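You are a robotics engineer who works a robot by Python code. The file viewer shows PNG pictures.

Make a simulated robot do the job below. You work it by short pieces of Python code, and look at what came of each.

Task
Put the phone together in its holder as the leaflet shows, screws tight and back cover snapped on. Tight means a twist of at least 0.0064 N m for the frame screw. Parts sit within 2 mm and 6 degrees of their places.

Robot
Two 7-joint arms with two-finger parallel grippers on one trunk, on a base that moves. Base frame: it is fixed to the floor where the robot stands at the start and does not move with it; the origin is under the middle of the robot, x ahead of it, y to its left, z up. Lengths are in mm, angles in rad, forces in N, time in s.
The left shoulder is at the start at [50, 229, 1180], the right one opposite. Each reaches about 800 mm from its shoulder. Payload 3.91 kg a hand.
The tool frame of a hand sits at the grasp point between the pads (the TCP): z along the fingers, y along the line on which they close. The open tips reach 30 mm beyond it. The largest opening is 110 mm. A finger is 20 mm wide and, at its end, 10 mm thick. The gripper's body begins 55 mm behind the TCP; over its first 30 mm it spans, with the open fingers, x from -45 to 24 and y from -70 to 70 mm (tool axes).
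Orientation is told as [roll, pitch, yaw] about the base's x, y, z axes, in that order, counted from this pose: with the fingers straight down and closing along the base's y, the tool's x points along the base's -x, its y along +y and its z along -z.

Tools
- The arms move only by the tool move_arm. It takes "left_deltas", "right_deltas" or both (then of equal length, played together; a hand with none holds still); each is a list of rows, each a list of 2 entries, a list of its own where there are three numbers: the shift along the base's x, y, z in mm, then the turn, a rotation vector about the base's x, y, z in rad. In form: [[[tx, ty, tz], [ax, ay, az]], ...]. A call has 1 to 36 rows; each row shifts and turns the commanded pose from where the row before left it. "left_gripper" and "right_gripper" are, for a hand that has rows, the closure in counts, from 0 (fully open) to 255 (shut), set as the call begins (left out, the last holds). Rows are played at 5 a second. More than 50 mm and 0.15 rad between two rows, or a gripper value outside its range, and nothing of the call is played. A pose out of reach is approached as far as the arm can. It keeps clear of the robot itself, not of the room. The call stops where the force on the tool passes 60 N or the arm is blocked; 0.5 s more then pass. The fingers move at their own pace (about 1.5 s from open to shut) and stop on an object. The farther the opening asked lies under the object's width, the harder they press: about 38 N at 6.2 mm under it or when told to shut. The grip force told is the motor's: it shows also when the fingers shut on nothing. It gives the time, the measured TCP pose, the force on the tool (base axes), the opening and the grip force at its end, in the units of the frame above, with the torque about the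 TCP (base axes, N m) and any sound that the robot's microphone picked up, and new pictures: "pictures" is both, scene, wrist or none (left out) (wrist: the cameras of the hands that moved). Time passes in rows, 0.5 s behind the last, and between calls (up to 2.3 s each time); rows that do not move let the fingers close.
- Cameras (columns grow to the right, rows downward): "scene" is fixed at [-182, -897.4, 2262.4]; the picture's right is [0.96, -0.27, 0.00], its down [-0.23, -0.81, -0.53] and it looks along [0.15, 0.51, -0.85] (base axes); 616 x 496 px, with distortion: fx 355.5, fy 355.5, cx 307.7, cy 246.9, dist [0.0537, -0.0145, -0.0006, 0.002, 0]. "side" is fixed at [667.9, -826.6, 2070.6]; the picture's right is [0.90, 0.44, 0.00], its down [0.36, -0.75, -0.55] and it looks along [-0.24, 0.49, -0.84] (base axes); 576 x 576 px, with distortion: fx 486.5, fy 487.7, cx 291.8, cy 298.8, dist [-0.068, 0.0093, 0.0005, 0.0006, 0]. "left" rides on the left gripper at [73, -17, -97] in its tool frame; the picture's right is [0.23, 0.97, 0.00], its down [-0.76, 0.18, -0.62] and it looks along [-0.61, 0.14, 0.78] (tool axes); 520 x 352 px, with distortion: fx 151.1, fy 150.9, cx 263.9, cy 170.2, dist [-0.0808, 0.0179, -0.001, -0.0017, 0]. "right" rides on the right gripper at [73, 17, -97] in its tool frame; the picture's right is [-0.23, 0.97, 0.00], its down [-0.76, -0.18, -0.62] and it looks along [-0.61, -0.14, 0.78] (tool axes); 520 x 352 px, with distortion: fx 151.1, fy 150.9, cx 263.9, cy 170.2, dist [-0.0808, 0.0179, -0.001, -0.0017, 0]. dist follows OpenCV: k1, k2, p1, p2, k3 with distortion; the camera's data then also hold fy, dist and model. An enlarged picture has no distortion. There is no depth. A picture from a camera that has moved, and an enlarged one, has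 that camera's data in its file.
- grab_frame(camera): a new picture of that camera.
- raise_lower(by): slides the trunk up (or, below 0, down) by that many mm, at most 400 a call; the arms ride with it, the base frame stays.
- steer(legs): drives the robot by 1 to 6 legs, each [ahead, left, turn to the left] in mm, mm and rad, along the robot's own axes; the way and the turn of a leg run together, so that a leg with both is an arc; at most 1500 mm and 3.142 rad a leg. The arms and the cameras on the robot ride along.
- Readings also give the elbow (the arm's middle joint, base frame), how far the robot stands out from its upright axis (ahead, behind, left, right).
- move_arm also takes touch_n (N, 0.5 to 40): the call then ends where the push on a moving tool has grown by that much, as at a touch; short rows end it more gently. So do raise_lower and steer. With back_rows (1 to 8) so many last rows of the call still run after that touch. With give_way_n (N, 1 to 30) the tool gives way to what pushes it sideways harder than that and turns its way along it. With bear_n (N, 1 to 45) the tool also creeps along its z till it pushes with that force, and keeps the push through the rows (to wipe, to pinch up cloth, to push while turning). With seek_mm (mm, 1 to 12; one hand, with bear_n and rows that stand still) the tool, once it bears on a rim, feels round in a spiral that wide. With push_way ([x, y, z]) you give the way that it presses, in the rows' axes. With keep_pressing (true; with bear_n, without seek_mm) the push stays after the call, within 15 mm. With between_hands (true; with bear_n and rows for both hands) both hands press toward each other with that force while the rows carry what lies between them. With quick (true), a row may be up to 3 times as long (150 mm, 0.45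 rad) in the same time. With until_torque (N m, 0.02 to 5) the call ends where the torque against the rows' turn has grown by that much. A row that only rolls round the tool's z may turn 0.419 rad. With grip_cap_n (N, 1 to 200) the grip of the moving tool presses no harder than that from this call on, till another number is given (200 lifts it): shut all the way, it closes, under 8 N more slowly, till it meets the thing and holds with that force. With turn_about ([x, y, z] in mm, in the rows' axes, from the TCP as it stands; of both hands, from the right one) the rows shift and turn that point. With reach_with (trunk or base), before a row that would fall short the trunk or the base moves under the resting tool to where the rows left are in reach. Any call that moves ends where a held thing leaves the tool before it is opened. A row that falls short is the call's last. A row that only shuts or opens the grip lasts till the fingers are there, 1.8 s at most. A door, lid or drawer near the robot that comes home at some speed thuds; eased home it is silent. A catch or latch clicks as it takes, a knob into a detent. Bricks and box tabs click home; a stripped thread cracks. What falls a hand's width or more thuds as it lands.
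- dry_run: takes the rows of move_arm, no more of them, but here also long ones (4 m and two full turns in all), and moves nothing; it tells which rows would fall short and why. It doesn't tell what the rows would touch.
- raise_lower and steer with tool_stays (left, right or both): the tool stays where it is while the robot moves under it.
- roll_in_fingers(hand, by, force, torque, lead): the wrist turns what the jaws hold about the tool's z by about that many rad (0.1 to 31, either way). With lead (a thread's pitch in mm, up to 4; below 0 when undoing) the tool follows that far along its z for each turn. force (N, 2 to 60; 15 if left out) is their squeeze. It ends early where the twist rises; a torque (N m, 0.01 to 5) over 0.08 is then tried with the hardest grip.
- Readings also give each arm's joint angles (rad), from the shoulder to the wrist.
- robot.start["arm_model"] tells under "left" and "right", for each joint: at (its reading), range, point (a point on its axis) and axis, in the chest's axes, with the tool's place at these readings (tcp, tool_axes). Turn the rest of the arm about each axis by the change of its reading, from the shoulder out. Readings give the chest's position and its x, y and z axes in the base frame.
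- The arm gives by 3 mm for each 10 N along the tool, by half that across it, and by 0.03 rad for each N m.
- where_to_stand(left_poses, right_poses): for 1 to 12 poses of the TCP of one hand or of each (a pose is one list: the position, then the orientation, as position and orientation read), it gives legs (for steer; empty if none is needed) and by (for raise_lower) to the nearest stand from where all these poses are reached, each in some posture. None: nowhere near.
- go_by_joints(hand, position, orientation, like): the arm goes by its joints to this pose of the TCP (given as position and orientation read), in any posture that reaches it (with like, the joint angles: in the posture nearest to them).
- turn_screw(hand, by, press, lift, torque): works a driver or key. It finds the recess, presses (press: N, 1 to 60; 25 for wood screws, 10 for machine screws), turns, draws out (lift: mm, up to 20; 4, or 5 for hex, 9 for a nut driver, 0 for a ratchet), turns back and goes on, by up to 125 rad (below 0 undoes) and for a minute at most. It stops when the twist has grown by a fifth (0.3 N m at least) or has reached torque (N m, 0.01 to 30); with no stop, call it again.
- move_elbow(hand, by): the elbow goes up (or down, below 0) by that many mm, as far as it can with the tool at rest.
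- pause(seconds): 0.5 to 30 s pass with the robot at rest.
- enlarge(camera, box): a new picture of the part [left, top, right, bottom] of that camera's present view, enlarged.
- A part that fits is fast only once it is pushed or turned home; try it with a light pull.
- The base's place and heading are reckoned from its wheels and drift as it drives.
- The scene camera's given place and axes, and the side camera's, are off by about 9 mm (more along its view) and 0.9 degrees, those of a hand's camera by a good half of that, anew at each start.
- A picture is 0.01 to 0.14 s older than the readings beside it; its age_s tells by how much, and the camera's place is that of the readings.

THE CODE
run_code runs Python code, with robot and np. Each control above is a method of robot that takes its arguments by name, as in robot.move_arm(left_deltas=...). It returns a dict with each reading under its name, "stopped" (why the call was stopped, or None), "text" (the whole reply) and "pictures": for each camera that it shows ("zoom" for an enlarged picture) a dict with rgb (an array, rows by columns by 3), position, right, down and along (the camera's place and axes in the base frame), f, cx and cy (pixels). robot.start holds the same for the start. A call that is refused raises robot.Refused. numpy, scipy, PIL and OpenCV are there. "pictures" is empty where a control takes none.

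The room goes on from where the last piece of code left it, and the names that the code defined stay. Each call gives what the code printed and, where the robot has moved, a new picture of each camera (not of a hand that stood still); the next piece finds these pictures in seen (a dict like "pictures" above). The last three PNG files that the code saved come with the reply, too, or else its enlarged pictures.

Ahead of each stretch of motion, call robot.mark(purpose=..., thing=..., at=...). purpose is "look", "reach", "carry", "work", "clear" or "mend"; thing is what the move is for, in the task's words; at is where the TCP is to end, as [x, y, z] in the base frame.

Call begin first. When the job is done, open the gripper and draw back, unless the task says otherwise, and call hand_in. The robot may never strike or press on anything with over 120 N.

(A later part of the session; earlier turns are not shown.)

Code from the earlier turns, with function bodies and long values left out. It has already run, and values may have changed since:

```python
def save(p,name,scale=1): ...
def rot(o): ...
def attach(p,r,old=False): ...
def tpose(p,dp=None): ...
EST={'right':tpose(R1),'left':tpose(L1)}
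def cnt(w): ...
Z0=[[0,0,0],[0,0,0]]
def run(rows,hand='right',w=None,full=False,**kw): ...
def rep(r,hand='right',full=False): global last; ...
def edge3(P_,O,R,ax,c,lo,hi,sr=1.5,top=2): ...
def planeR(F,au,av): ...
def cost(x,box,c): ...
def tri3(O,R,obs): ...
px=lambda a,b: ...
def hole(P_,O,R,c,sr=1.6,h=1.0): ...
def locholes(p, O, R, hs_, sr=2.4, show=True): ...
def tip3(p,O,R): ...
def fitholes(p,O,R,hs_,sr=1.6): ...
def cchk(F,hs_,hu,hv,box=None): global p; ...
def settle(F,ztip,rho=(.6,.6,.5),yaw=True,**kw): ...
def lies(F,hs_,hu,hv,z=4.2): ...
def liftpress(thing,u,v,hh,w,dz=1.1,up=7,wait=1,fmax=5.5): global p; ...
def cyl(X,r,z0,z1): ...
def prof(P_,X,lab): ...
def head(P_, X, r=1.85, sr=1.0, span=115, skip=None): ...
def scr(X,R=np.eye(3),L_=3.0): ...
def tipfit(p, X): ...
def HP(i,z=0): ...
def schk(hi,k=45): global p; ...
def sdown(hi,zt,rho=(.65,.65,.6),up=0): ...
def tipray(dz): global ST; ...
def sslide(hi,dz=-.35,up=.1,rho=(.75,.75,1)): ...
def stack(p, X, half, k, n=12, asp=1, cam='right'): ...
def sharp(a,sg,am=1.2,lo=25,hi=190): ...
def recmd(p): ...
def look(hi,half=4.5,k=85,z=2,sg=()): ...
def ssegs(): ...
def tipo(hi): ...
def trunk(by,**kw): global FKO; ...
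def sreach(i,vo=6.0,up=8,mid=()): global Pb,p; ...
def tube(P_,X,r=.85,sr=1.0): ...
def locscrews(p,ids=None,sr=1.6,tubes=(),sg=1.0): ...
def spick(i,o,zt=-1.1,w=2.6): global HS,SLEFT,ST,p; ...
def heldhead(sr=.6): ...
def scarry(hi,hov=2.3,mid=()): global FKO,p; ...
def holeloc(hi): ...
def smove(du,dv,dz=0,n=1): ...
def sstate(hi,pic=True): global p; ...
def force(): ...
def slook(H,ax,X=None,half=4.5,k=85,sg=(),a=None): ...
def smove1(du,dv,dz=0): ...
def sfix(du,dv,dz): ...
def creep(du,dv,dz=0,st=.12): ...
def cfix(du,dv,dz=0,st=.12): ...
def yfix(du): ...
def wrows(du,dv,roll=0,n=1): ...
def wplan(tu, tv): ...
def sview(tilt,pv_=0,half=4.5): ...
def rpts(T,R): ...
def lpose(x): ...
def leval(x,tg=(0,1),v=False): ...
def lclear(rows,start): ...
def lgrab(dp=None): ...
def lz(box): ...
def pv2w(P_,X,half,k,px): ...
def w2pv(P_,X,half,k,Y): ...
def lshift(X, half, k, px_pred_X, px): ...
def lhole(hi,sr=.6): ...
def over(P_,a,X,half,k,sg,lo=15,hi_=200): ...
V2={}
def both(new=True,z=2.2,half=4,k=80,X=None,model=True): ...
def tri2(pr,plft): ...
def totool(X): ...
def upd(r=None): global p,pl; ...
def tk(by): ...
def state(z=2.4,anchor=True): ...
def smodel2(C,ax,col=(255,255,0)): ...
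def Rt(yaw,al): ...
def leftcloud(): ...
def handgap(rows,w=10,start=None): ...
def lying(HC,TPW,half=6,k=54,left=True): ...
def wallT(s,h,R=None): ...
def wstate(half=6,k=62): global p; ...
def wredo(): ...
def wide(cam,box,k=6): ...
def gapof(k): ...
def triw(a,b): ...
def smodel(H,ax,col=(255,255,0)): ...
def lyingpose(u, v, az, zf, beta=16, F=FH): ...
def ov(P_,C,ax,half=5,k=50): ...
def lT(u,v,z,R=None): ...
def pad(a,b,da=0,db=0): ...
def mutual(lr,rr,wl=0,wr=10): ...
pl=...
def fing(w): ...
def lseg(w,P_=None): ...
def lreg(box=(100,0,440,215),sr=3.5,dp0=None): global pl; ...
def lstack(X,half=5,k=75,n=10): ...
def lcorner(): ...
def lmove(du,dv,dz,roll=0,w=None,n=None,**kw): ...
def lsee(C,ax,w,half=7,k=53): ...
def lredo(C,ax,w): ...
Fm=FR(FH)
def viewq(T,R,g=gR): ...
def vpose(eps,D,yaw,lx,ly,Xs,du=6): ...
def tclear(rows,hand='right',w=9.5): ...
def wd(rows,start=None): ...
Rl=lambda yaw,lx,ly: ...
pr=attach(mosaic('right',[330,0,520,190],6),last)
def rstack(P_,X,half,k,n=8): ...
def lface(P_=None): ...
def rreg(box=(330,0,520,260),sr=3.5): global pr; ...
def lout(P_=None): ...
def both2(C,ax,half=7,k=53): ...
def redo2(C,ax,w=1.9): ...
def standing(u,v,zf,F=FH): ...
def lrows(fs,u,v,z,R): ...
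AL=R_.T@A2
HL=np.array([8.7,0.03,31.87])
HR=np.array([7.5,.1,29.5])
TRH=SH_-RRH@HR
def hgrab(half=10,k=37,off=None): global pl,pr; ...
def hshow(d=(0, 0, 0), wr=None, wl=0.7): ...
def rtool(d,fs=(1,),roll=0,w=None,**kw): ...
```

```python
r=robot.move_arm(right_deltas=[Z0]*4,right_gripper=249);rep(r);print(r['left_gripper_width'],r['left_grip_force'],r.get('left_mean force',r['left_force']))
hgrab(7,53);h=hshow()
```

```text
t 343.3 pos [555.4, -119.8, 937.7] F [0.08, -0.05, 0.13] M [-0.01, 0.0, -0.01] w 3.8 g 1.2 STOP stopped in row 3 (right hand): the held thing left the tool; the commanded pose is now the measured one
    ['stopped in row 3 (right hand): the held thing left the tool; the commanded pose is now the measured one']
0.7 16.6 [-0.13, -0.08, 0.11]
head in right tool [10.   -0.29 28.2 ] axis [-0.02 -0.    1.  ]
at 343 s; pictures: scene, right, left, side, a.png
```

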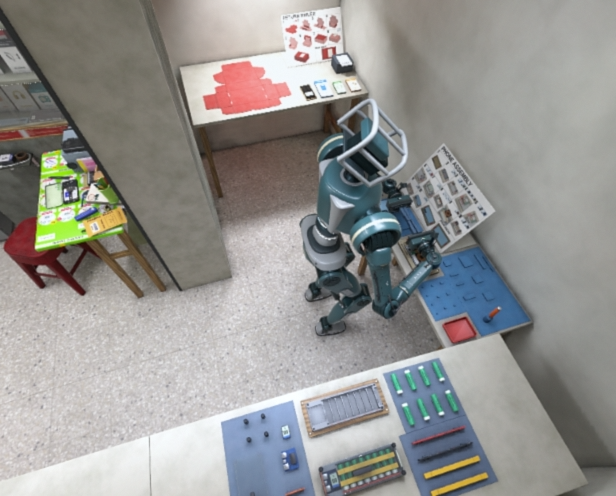

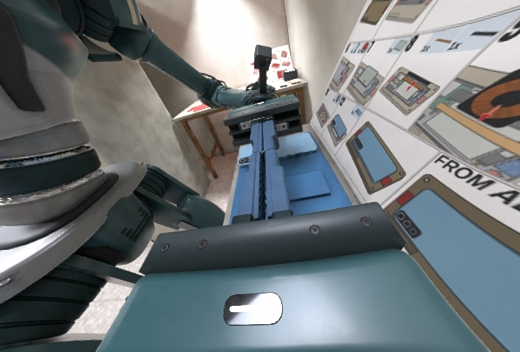

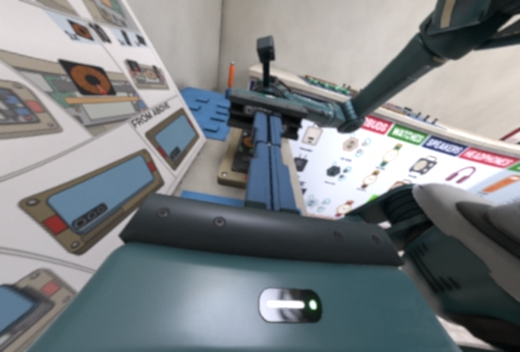

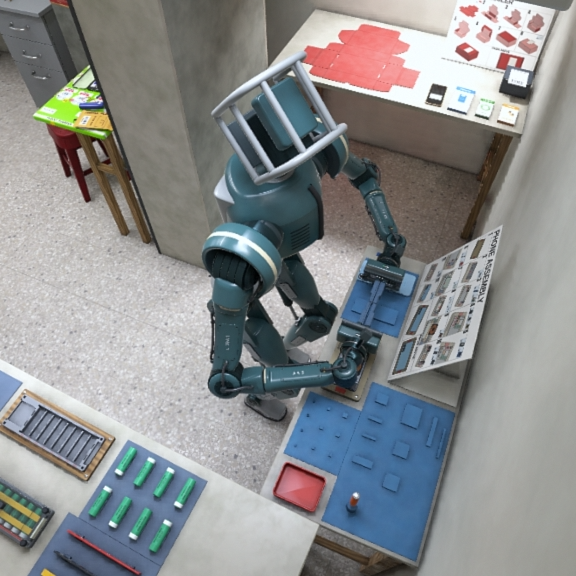

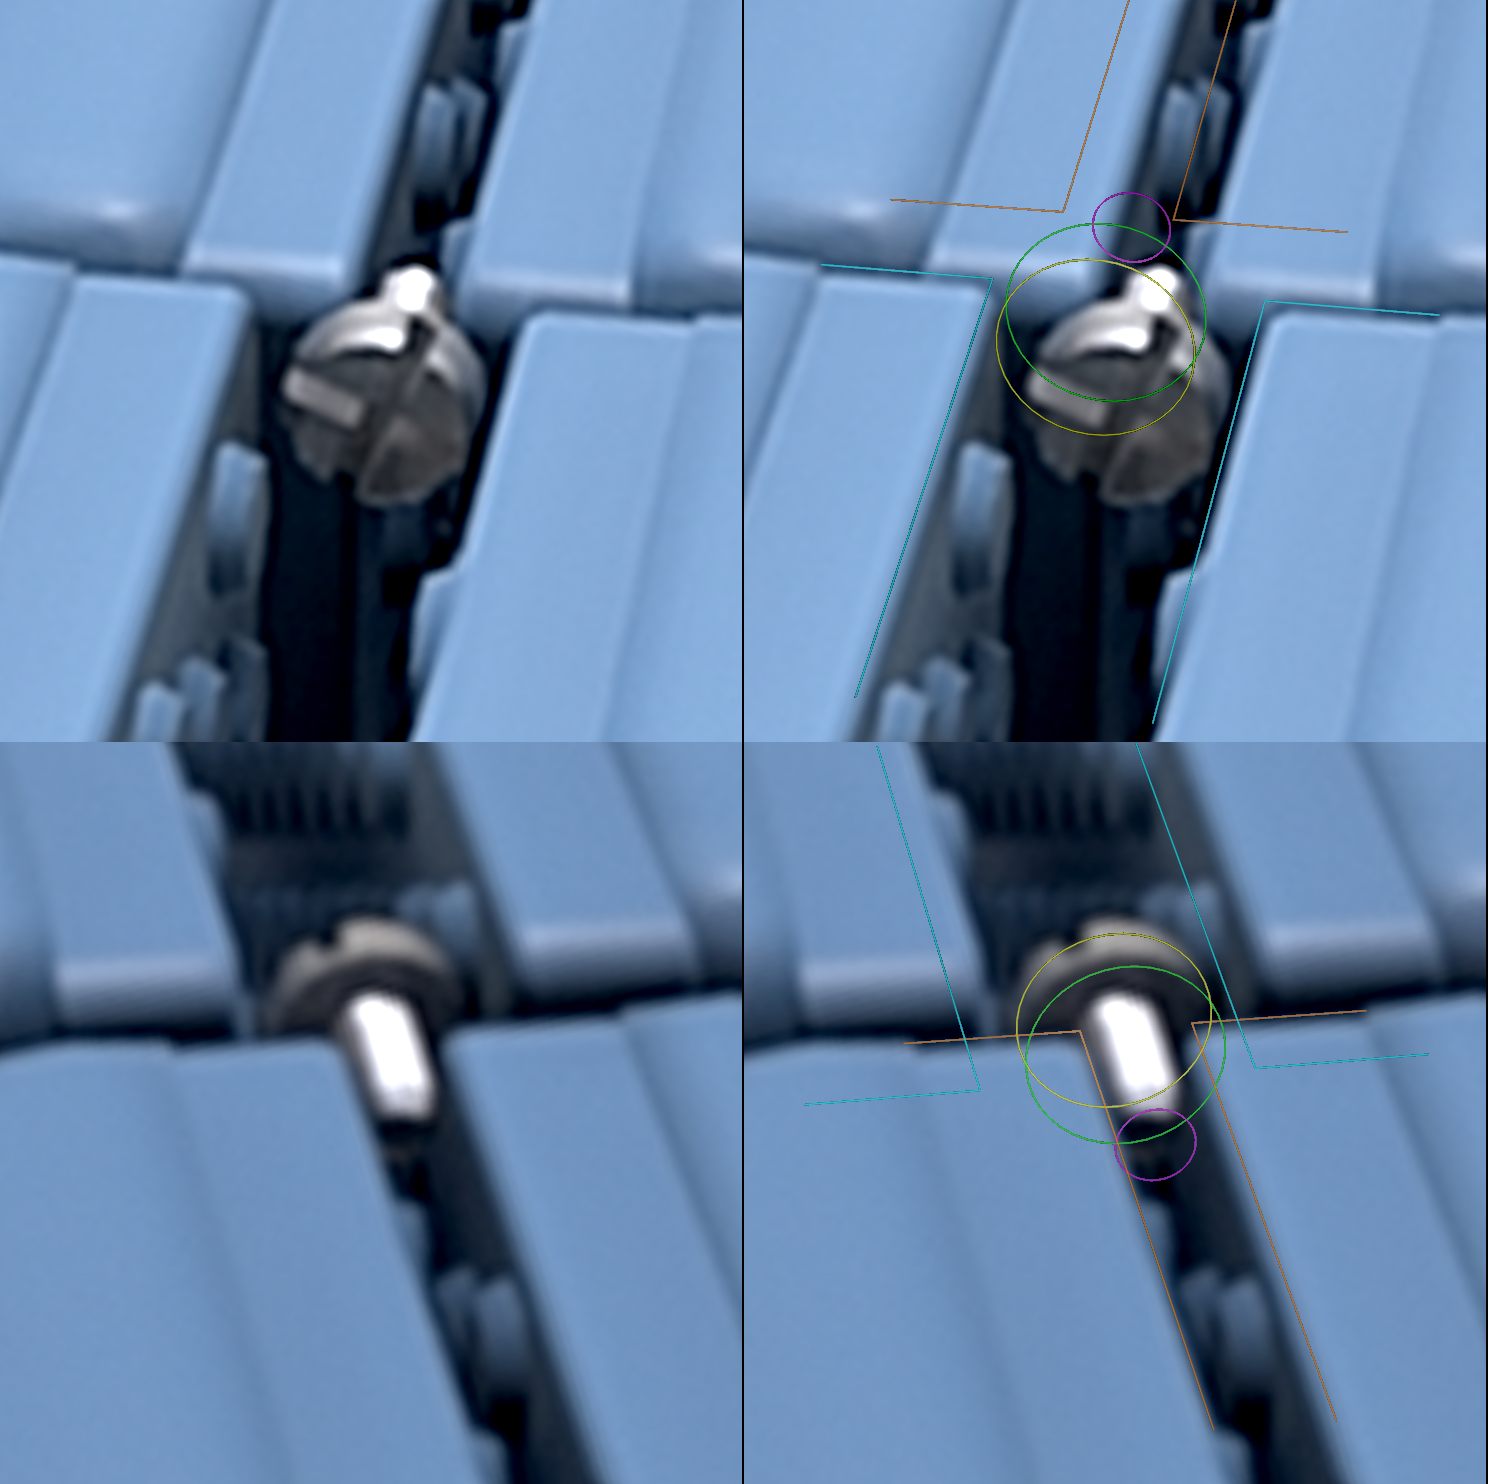

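```python
r=robot.pause(seconds=.5);rep(r)
if r['right_grip_force']<3:
    r=robot.move_arm(right_deltas=[Z0]*9,right_gripper=249);rep(r)
print(r['left_gripper_width'],r['left_grip_force'],r.get('left_mean force',r['left_force']))
hgrab(7,53);h=hshow()
```

```text
t 343.9 pos [555.3, -119.8, 937.6] F [-0.06, -0.19, 0.19] M [0.01, -0.01, -0.02] w 2.9 g 37.9
0.0 15.1 [-0.27, -0.09, -0.06]
head in right tool [10.02 -0.37 28.1 ] axis [-0.02 -0.    1.  ]
at 344 s; pictures: scene, left, side, a.png
```

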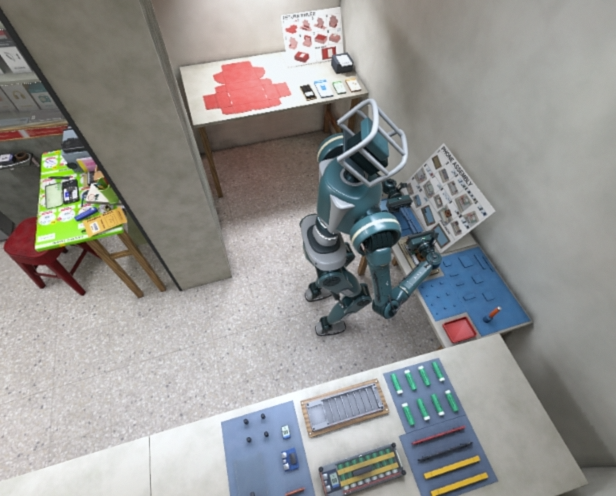

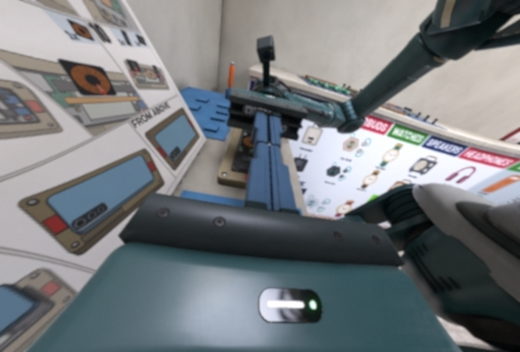

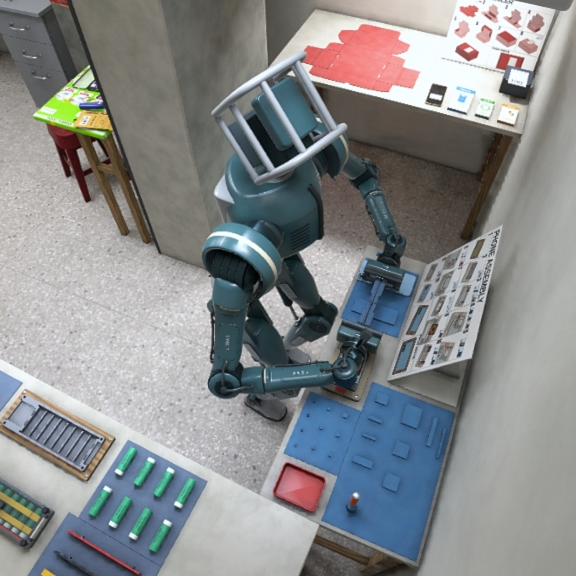

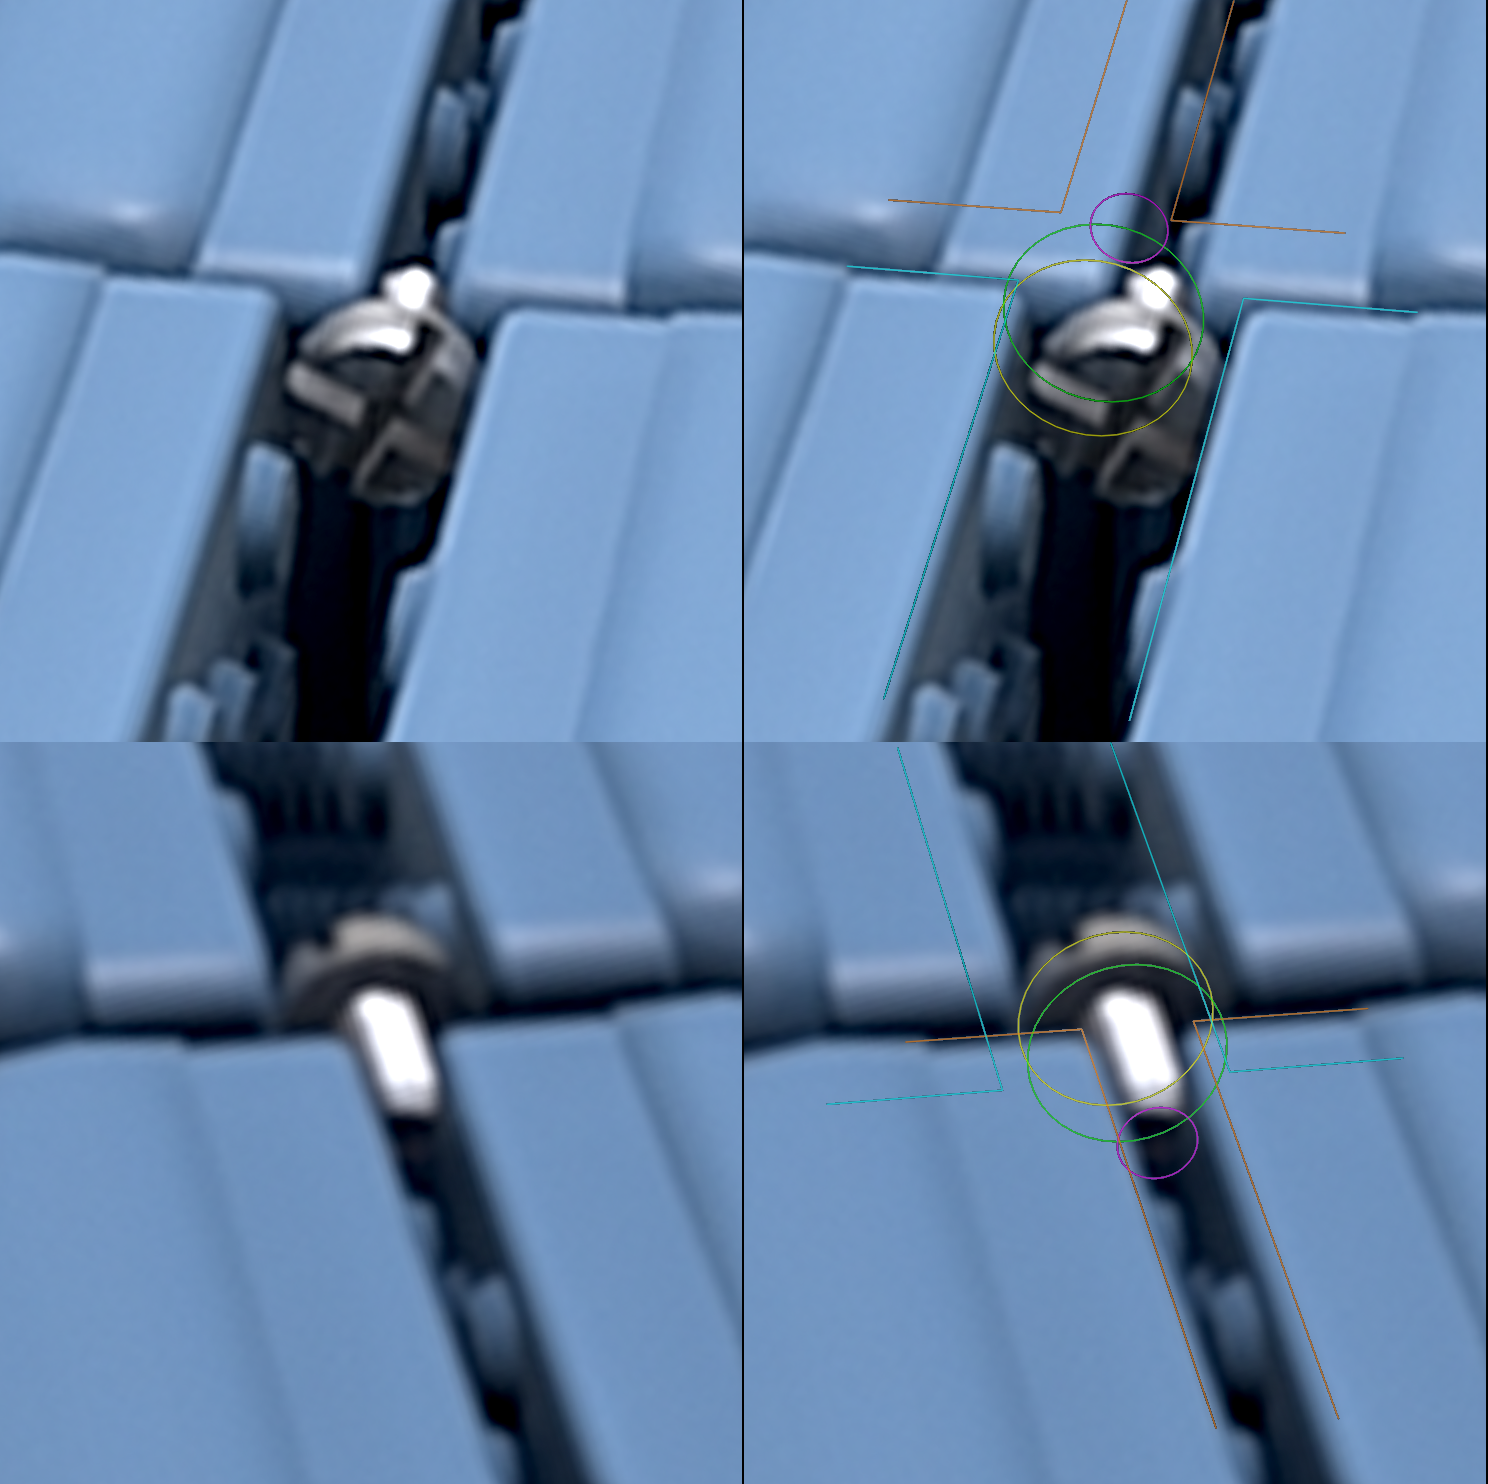

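```python
for i in range(3):
    r=robot.pause(seconds=.6);rep(r);print('   left',r['left_gripper_width'],r['left_grip_force'],r['left_mean force'])
    if i and abs(r['right_grip_force']-g0)<1.2 and r['right_grip_force']<20: break
    g0=r['right_grip_force']
hgrab(7,53);h=hshow()
```

```text
t 344.4 pos [555.4, -119.8, 937.7] F [0.38, -0.55, -0.42] M [0.01, 0.01, 0.02] w 3.4 g 25.3
   left 0.4 17.0 [-0.01, 0.02, 0.4]
t 345.1 pos [555.4, -119.7, 937.6] F [-0.05, 0.25, -0.04] M [-0.02, -0.01, -0.02] w 3.5 g 1.2
   left 0.4 16.9 [0.0, -0.03, -0.15]
t 345.6 pos [555.4, -119.7, 937.6] F [-0.05, 0.21, 0.1] M [0.02, 0.0, 0.0] w 10.3 g 2.4
   left 0.4 16.5 [0.1, 0.3, -0.01]
head in right tool [10.04 -0.54 28.06] axis [-0.02 -0.01  1.  ]
at 346 s; pictures: scene, side, a.png
```

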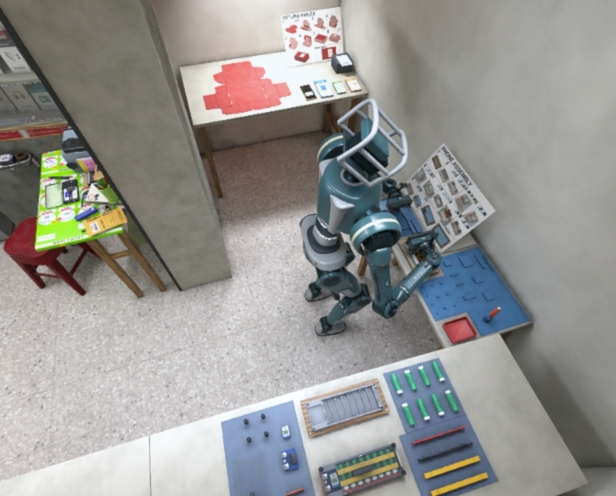

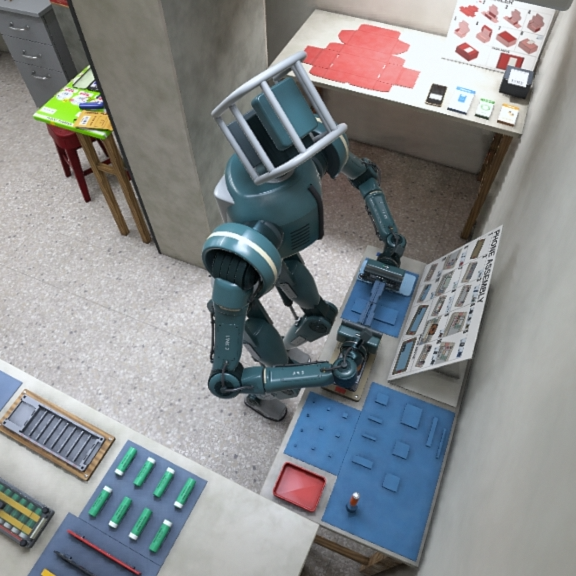

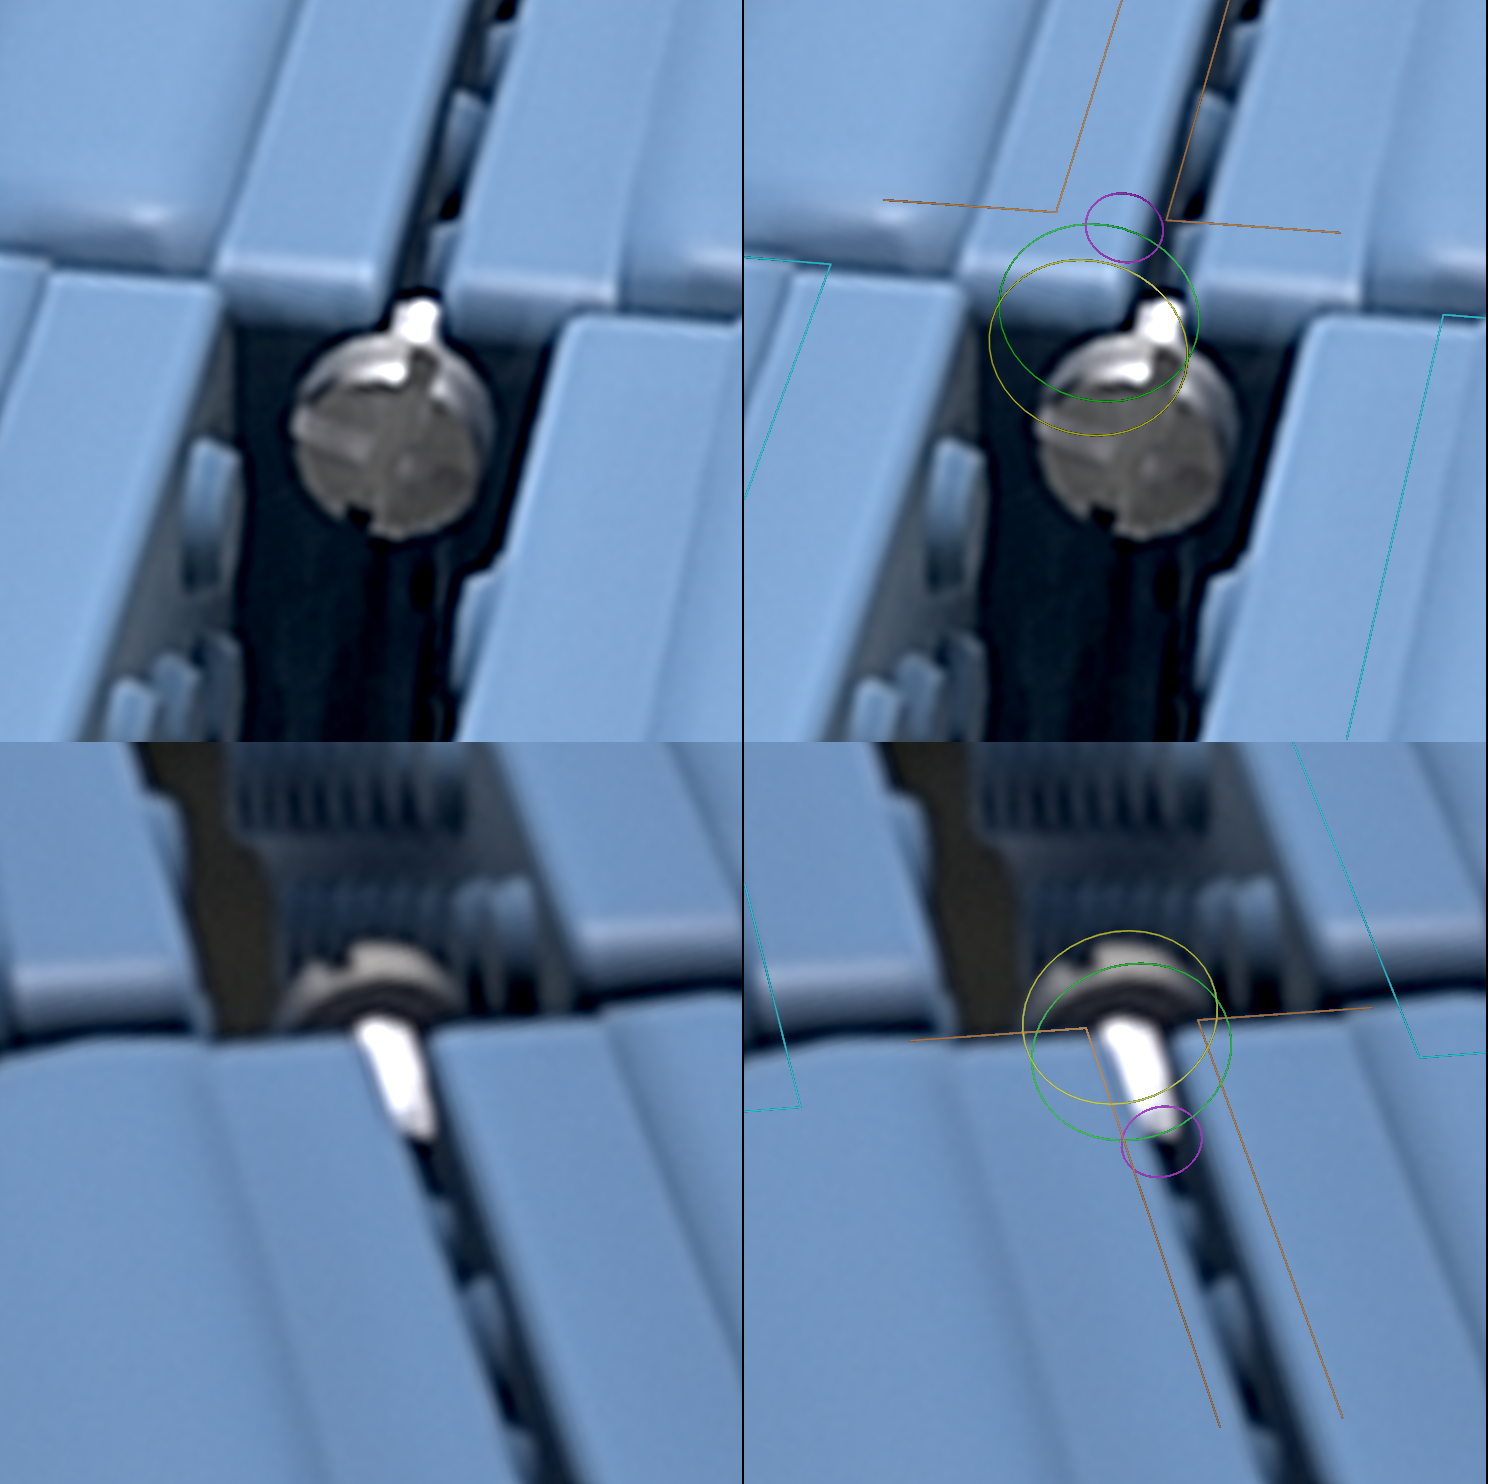

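```python
r=robot.move_arm(right_deltas=[Z0]*4,right_gripper=250);rep(r)
gs=[r['right_grip_force']]
for i in range(4):
    r=robot.pause(seconds=.6);rep(r);print('   left',r['left_gripper_width'],r['left_grip_force'],r['left_mean force']);gs.append(r['right_grip_force'])
    if 2.5<gs[-1]<15 and 2.5<gs[-2]<15 and r['right_gripper_width']<4.3: break
hgrab(7,53);h=hshow()
```

```text
t 347.3 pos [555.4, -119.7, 937.6] F [-0.25, -0.12, -0.17] M [-0.01, 0.01, 0.01] w 3.7 g 1.8
t 347.9 pos [555.4, -119.7, 937.6] F [0.08, 0.17, 0.0] M [-0.01, -0.01, -0.02] w 8.5 g 0.1
   left 0.4 17.1 [-0.15, -0.34, 0.12]
t 348.5 pos [555.4, -119.7, 937.6] F [-0.11, -0.09, 0.23] M [0.0, -0.01, -0.01] w 3.9 g 1.6
   left 0.4 16.4 [0.17, 0.26, -0.04]
t 349.1 pos [555.4, -119.7, 937.6] F [0.04, -0.4, -0.11] M [-0.02, 0.0, 0.0] w 2.7 g 38.1
   left 0.4 17.1 [-0.15, 0.02, -0.06]
t 349.7 pos [555.4, -119.7, 937.6] F [-0.1, -0.14, 0.09] M [-0.02, -0.01, -0.01] w 3.5 g 30.5
   left 0.4 16.6 [0.06, -0.29, -0.26]
head in right tool [10.04 -0.48 28.1 ] axis [-0.02 -0.    1.  ]
at 350 s; pictures: scene, side, a.png
```

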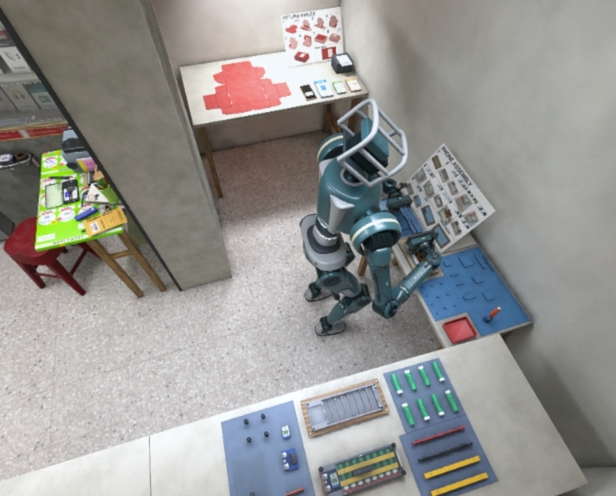

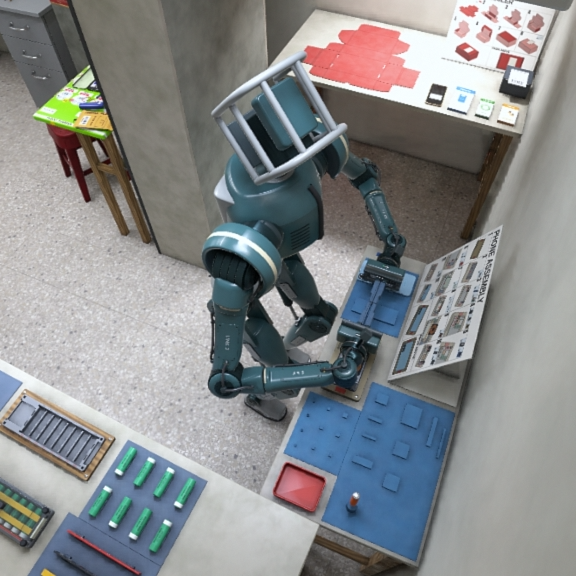

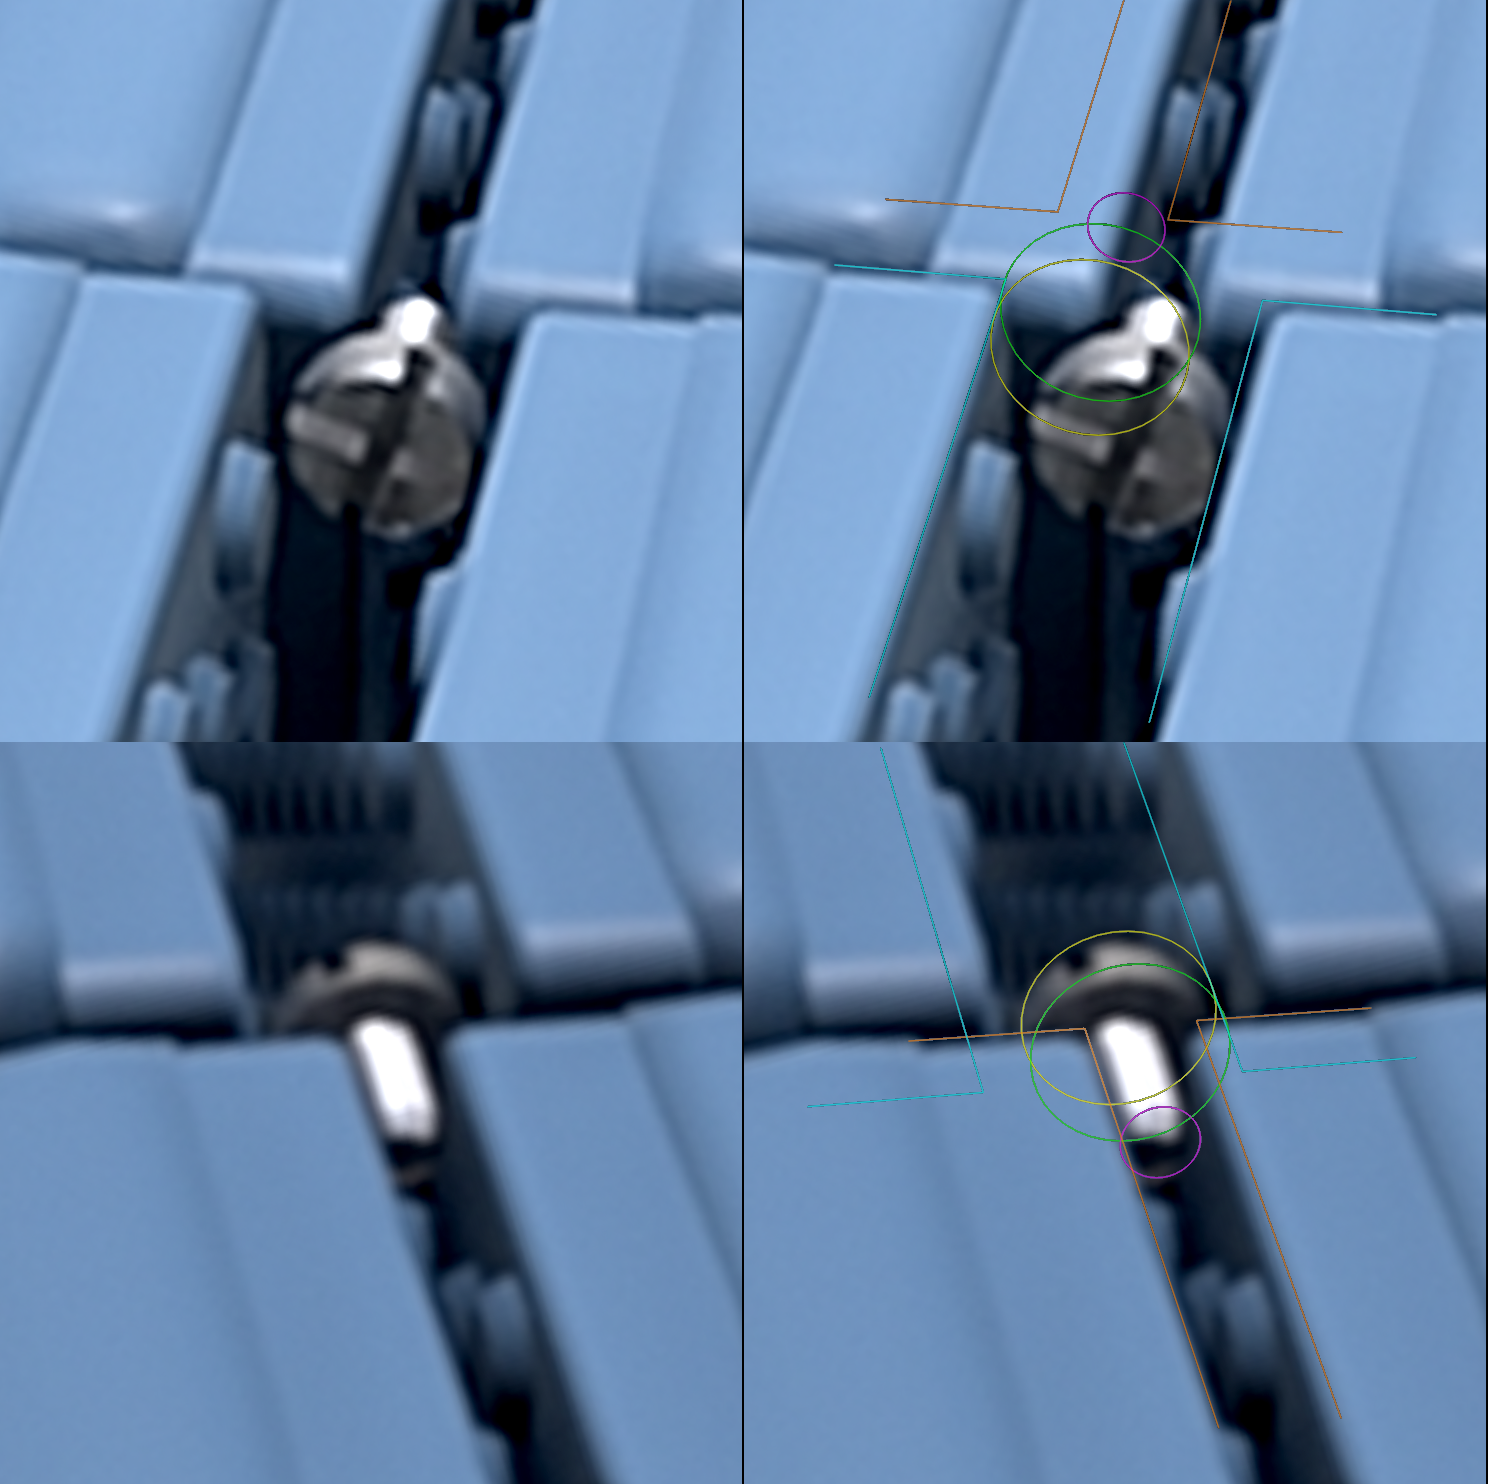

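```python
r=robot.move_arm(right_deltas=[Z0]*4,right_gripper=255,grip_cap_n=9);rep(r)
gs=[r['right_grip_force']]
for i in range(4):
    r=robot.pause(seconds=.6);rep(r);print('   left',r['left_gripper_width'],r['left_grip_force'],r['left_mean force']);gs.append(r['right_grip_force'])
    if len(gs)>2 and all(4<g<15 for g in gs[-3:]): break
hgrab(7,53);h=hshow()
```

```text
t 350.6 pos [555.4, -119.7, 937.6] F [-0.05, 0.2, 0.33] M [0.01, 0.0, 0.02] w 3.4 g 9.5
t 351.2 pos [555.4, -119.7, 937.6] F [-0.27, 0.08, -0.1] M [0.0, -0.01, -0.01] w 3.4 g 9.5
   left 0.4 16.8 [-0.34, -0.52, 0.16]
t 351.8 pos [555.4, -119.7, 937.6] F [-0.19, 0.25, -0.16] M [0.03, -0.02, 0.03] w 3.4 g 9.3
   left 0.4 16.3 [0.08, 0.04, -0.08]
head in right tool [10.01 -0.16 28.08] axis [-0.02 -0.    1.  ]
at 352 s; pictures: scene, side, a.png
```

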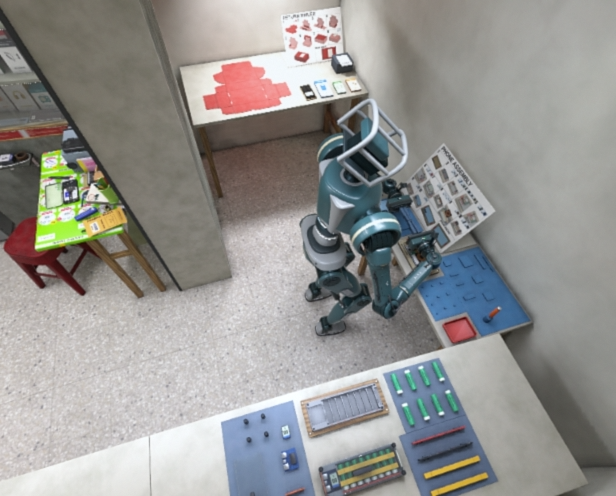

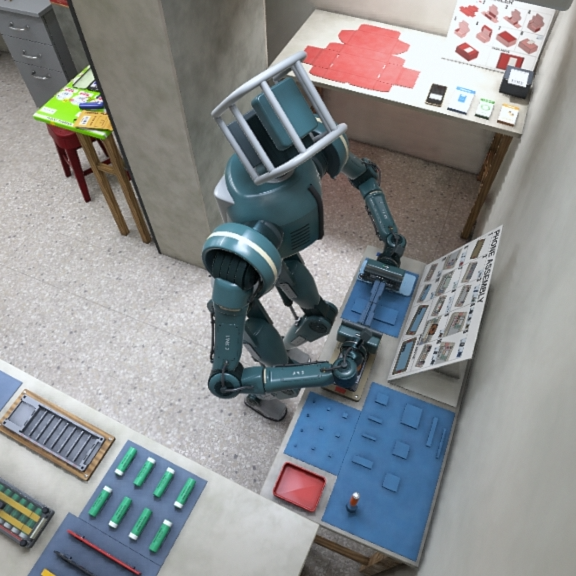

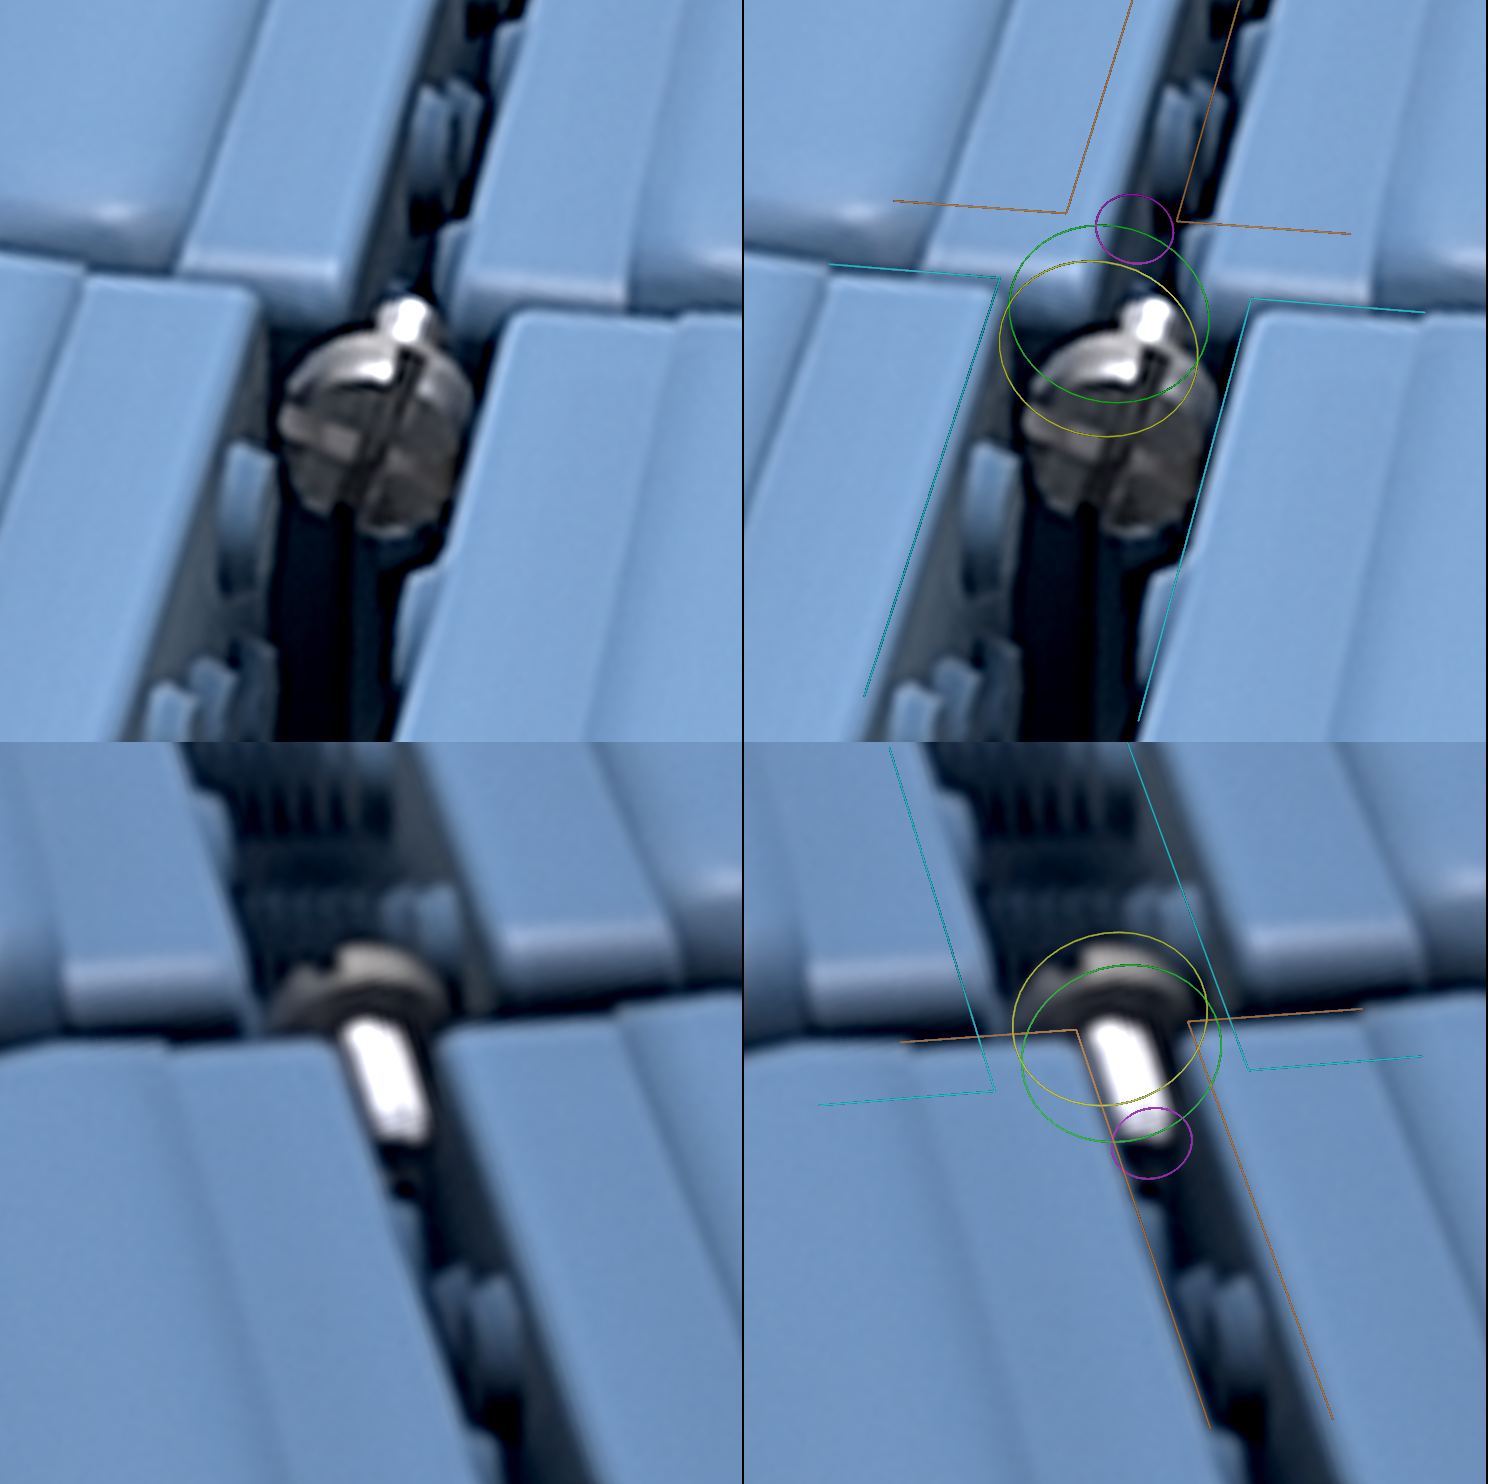

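```python
robot.mark(purpose='clear',thing='frame screw',at=list(last['left_position']))
r=robot.move_arm(left_deltas=[Z0]*2,left_gripper=cnt(12));rep(r);print('   left',r['left_gripper_width'],r['left_grip_force'])
HL=np.array([8.1,0.03,31.87]);hgrab(7,53);h=hshow((0,0,0),wl=r['left_gripper_width'])
```

```text
t 352.6 pos [555.4, -119.7, 937.6] F [-0.02, 0.02, -0.09] M [-0.01, -0.04, 0.0] w 3.4 g 9.9
   left 12.9 0.0
head in right tool [ 9.38 -0.29 28.1 ] axis [-0.02 -0.    1.  ]
at 353 s; pictures: scene, left, side, a.png
```

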